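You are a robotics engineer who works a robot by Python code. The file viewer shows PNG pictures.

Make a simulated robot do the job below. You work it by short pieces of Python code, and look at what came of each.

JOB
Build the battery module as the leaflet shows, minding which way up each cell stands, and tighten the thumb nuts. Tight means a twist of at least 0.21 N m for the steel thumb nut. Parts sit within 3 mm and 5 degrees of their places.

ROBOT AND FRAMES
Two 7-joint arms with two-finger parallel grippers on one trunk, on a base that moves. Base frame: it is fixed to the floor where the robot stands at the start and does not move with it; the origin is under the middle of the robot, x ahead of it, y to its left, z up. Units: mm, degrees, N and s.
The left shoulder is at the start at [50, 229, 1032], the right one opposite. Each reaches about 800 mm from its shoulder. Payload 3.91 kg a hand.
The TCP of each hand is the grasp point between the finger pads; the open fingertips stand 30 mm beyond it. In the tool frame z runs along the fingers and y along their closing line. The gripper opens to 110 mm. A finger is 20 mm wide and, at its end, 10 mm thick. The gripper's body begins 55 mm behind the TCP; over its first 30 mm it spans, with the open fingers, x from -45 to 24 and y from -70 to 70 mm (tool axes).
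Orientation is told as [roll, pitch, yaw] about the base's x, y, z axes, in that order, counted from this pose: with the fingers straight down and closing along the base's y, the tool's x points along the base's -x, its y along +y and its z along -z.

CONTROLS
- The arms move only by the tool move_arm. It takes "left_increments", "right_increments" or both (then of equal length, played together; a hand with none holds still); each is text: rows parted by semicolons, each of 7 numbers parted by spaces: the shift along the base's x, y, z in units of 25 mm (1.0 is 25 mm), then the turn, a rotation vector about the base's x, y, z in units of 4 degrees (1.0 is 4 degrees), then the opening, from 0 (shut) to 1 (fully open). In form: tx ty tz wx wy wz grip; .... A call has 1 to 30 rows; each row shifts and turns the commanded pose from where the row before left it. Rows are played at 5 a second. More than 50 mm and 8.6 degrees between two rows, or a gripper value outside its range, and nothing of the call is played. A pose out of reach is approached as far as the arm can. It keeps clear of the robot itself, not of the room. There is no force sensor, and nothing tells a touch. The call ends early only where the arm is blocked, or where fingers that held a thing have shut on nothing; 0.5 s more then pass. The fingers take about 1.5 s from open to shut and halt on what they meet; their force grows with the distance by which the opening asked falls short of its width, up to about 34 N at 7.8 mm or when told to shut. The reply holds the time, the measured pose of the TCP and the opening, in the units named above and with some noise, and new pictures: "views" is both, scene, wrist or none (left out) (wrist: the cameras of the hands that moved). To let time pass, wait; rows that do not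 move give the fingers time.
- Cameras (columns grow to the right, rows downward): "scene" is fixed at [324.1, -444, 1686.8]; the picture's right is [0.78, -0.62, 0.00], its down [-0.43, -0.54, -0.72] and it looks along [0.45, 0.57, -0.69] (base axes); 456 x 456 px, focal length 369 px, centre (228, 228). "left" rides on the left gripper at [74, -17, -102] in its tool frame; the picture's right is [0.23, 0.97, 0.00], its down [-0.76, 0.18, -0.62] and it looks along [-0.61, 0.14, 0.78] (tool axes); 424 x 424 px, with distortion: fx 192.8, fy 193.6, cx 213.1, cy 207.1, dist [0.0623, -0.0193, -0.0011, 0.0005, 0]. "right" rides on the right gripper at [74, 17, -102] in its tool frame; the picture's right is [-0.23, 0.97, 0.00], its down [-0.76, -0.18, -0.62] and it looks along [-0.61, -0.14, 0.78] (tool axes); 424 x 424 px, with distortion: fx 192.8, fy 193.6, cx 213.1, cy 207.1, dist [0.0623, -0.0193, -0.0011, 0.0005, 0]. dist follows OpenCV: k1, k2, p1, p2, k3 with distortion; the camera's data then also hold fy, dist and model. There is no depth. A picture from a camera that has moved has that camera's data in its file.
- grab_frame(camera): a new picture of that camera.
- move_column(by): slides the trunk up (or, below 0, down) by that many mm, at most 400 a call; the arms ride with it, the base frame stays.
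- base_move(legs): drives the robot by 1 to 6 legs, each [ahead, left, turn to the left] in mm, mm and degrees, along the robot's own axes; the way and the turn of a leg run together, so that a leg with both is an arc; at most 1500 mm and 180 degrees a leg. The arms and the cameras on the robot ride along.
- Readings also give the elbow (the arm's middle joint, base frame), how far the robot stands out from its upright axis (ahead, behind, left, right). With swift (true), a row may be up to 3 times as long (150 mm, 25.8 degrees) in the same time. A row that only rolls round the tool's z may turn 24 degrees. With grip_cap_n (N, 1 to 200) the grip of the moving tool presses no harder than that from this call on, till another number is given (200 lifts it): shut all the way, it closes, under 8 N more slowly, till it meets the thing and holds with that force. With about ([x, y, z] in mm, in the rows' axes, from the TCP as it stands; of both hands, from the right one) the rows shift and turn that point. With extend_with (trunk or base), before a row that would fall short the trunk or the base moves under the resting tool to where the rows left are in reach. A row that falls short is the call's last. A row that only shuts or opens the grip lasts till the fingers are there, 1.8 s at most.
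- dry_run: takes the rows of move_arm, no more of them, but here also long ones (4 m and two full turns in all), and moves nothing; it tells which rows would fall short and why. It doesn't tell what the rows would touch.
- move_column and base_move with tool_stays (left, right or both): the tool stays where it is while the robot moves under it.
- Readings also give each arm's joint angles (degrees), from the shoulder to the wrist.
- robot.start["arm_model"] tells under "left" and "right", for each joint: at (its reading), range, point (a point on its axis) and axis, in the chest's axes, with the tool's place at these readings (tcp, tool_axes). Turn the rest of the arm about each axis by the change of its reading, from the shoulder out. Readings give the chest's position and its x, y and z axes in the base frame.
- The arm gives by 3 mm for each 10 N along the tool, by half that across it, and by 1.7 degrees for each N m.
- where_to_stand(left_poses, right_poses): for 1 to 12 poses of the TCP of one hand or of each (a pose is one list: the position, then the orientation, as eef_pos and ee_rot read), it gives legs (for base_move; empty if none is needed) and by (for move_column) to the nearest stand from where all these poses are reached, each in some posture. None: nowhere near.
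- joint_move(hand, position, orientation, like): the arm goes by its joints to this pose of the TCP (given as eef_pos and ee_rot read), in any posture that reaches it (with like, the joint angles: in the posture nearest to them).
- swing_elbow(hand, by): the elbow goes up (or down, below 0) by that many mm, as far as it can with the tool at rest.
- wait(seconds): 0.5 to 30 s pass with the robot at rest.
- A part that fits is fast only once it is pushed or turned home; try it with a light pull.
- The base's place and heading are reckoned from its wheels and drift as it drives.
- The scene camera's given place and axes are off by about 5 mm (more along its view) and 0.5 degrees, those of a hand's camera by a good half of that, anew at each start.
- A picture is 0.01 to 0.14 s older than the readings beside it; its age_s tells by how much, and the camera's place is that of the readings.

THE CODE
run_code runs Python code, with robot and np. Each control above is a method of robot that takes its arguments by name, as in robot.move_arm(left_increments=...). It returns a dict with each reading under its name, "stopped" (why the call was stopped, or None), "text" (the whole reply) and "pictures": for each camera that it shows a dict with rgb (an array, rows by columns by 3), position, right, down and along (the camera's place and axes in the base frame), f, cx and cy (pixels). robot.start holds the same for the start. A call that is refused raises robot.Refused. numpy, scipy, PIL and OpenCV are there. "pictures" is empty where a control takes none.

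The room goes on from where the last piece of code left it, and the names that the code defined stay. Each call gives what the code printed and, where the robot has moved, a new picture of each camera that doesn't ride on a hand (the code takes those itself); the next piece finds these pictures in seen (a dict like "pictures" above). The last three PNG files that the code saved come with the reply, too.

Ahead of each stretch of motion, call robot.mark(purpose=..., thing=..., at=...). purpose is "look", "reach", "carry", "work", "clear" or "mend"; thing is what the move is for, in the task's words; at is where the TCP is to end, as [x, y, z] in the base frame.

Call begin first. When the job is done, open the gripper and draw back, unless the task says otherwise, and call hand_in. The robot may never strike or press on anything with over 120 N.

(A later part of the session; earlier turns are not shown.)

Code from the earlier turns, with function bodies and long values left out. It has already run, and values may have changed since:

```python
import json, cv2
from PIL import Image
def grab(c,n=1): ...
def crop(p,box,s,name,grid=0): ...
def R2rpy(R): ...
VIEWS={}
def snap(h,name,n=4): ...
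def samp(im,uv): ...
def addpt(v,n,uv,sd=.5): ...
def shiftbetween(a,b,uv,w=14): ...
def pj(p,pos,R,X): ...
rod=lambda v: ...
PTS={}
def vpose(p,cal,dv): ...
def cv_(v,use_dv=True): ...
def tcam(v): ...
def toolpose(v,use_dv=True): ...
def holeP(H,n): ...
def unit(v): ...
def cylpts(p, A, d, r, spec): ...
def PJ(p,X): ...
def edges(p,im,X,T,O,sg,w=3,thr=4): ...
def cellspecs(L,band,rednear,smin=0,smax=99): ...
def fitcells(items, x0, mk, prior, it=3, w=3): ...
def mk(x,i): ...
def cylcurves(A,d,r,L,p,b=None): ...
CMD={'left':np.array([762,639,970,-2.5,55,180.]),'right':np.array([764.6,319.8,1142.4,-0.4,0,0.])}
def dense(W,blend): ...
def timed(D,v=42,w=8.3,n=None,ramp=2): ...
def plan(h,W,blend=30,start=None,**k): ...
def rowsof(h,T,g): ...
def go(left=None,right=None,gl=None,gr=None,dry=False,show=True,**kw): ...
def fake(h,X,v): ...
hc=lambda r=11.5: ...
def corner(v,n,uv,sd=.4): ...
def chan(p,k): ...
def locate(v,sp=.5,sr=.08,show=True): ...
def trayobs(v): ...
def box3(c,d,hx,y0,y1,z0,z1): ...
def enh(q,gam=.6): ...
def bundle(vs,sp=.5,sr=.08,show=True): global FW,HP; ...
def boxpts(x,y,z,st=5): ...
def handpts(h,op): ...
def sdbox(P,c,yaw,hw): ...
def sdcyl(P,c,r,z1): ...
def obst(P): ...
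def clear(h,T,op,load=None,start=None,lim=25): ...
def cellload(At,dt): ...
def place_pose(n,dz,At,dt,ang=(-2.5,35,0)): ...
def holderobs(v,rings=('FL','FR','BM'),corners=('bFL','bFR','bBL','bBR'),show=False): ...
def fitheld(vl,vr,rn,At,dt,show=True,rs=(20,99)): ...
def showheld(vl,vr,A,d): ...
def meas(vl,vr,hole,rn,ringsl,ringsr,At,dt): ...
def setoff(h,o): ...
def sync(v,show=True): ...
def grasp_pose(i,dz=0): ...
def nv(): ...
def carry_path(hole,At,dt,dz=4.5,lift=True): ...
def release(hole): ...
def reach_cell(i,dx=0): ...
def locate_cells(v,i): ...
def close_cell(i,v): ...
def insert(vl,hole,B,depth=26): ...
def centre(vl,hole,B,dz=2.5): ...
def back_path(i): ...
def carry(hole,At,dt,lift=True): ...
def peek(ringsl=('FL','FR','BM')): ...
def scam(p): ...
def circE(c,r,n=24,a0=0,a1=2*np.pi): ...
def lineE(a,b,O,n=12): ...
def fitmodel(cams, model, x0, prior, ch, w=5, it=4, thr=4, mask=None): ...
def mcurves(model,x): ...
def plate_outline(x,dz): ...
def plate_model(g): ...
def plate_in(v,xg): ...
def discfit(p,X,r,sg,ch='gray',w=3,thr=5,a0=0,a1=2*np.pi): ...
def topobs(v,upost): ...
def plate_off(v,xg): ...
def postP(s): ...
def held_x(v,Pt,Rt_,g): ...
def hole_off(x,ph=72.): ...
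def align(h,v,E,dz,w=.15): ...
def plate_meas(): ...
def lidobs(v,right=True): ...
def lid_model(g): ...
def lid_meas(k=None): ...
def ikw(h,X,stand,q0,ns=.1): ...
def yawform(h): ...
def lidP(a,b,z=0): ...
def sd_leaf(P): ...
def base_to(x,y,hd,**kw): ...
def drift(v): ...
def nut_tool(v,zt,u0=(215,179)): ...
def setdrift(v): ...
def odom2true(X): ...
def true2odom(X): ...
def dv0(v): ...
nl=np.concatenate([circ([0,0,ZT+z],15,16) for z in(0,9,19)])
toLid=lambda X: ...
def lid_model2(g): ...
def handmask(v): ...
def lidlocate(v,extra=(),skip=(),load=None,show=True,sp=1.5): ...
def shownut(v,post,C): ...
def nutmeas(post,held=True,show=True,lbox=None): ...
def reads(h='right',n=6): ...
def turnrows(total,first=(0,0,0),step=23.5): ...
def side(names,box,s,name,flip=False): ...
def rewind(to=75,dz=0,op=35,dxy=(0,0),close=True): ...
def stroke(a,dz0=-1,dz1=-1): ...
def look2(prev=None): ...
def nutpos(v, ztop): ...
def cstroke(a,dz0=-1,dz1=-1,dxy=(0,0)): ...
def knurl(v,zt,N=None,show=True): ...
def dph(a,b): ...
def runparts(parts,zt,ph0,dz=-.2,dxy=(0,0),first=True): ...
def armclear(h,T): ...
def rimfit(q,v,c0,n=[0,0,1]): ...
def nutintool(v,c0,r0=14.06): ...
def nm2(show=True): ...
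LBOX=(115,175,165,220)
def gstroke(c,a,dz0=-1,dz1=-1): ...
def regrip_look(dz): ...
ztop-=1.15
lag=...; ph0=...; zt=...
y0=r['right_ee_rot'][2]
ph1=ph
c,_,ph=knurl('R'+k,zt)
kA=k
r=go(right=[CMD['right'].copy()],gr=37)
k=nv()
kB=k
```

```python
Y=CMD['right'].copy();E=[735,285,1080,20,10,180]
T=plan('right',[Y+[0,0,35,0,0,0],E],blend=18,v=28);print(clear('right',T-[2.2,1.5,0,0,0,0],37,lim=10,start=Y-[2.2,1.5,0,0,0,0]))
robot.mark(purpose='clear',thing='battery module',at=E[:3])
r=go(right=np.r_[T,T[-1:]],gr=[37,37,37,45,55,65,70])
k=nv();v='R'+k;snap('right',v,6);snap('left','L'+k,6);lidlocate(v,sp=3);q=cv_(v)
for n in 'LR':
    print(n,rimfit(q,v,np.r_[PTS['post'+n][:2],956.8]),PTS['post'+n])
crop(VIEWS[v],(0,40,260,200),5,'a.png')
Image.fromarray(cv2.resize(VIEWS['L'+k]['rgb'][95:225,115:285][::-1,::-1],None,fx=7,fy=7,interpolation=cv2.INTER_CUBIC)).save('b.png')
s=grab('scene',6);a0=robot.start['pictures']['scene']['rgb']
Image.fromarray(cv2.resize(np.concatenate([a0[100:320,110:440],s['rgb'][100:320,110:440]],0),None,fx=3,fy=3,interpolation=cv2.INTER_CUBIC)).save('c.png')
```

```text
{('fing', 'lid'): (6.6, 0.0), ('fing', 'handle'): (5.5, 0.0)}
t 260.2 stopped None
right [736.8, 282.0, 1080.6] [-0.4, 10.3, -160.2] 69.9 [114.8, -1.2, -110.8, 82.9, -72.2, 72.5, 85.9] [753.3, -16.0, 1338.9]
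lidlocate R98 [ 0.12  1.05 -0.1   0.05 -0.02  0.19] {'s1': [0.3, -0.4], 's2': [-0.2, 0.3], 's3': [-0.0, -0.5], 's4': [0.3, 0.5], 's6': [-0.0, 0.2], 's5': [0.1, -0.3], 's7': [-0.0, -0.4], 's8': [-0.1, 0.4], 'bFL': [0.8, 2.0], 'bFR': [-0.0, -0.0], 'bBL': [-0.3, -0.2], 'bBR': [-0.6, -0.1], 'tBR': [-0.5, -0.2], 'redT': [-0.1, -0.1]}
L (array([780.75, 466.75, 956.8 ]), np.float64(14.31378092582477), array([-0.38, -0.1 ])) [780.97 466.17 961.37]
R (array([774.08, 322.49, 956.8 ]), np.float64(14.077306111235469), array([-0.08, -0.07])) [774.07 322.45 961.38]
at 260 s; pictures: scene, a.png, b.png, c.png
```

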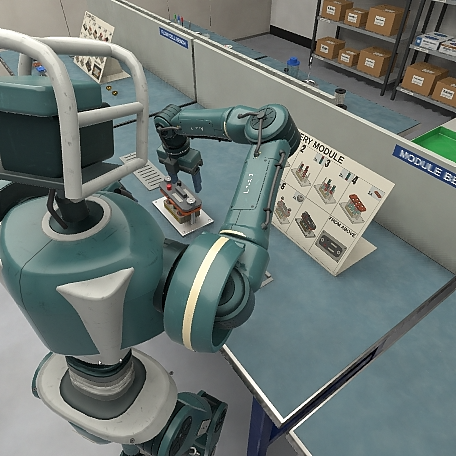

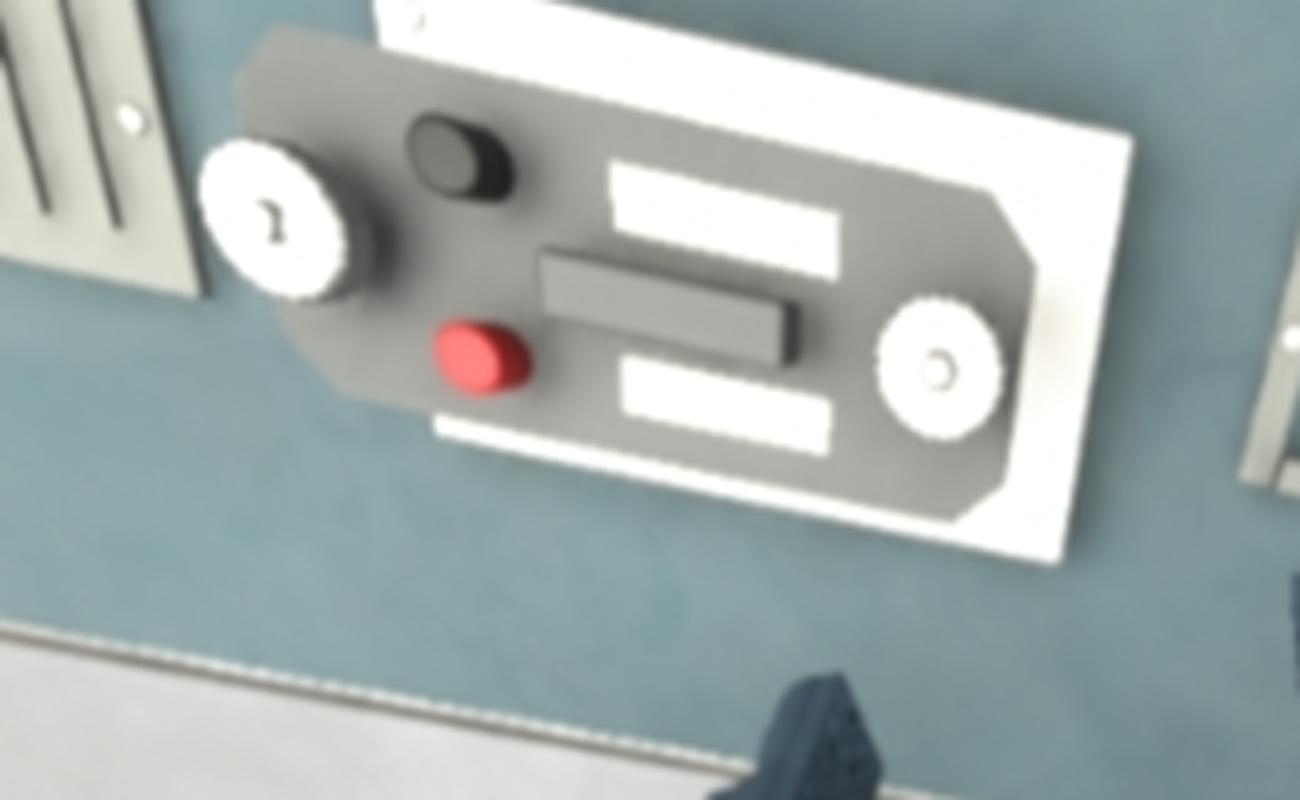

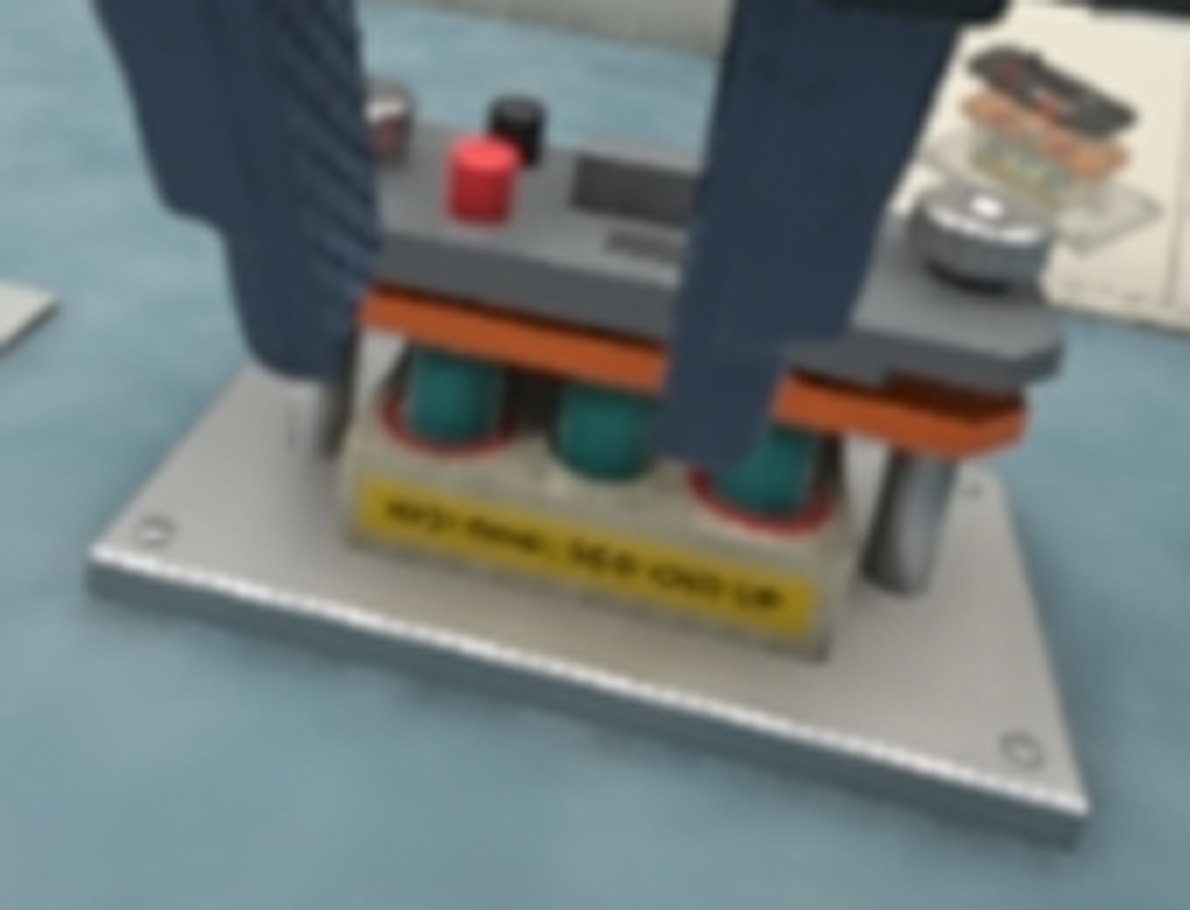

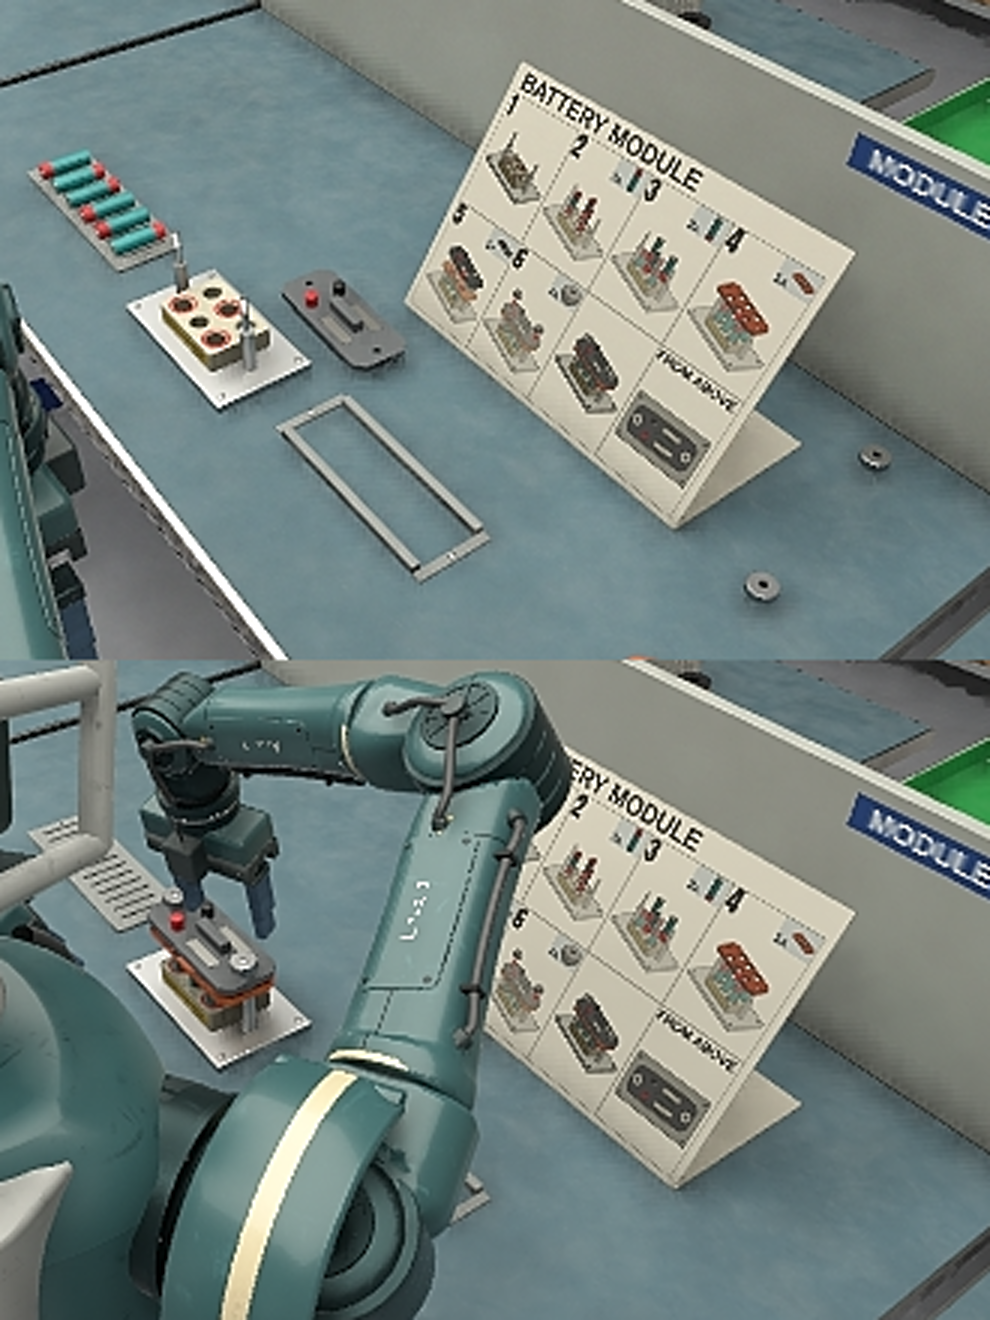

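Request:
hand_in()

```text
Handed in.
```

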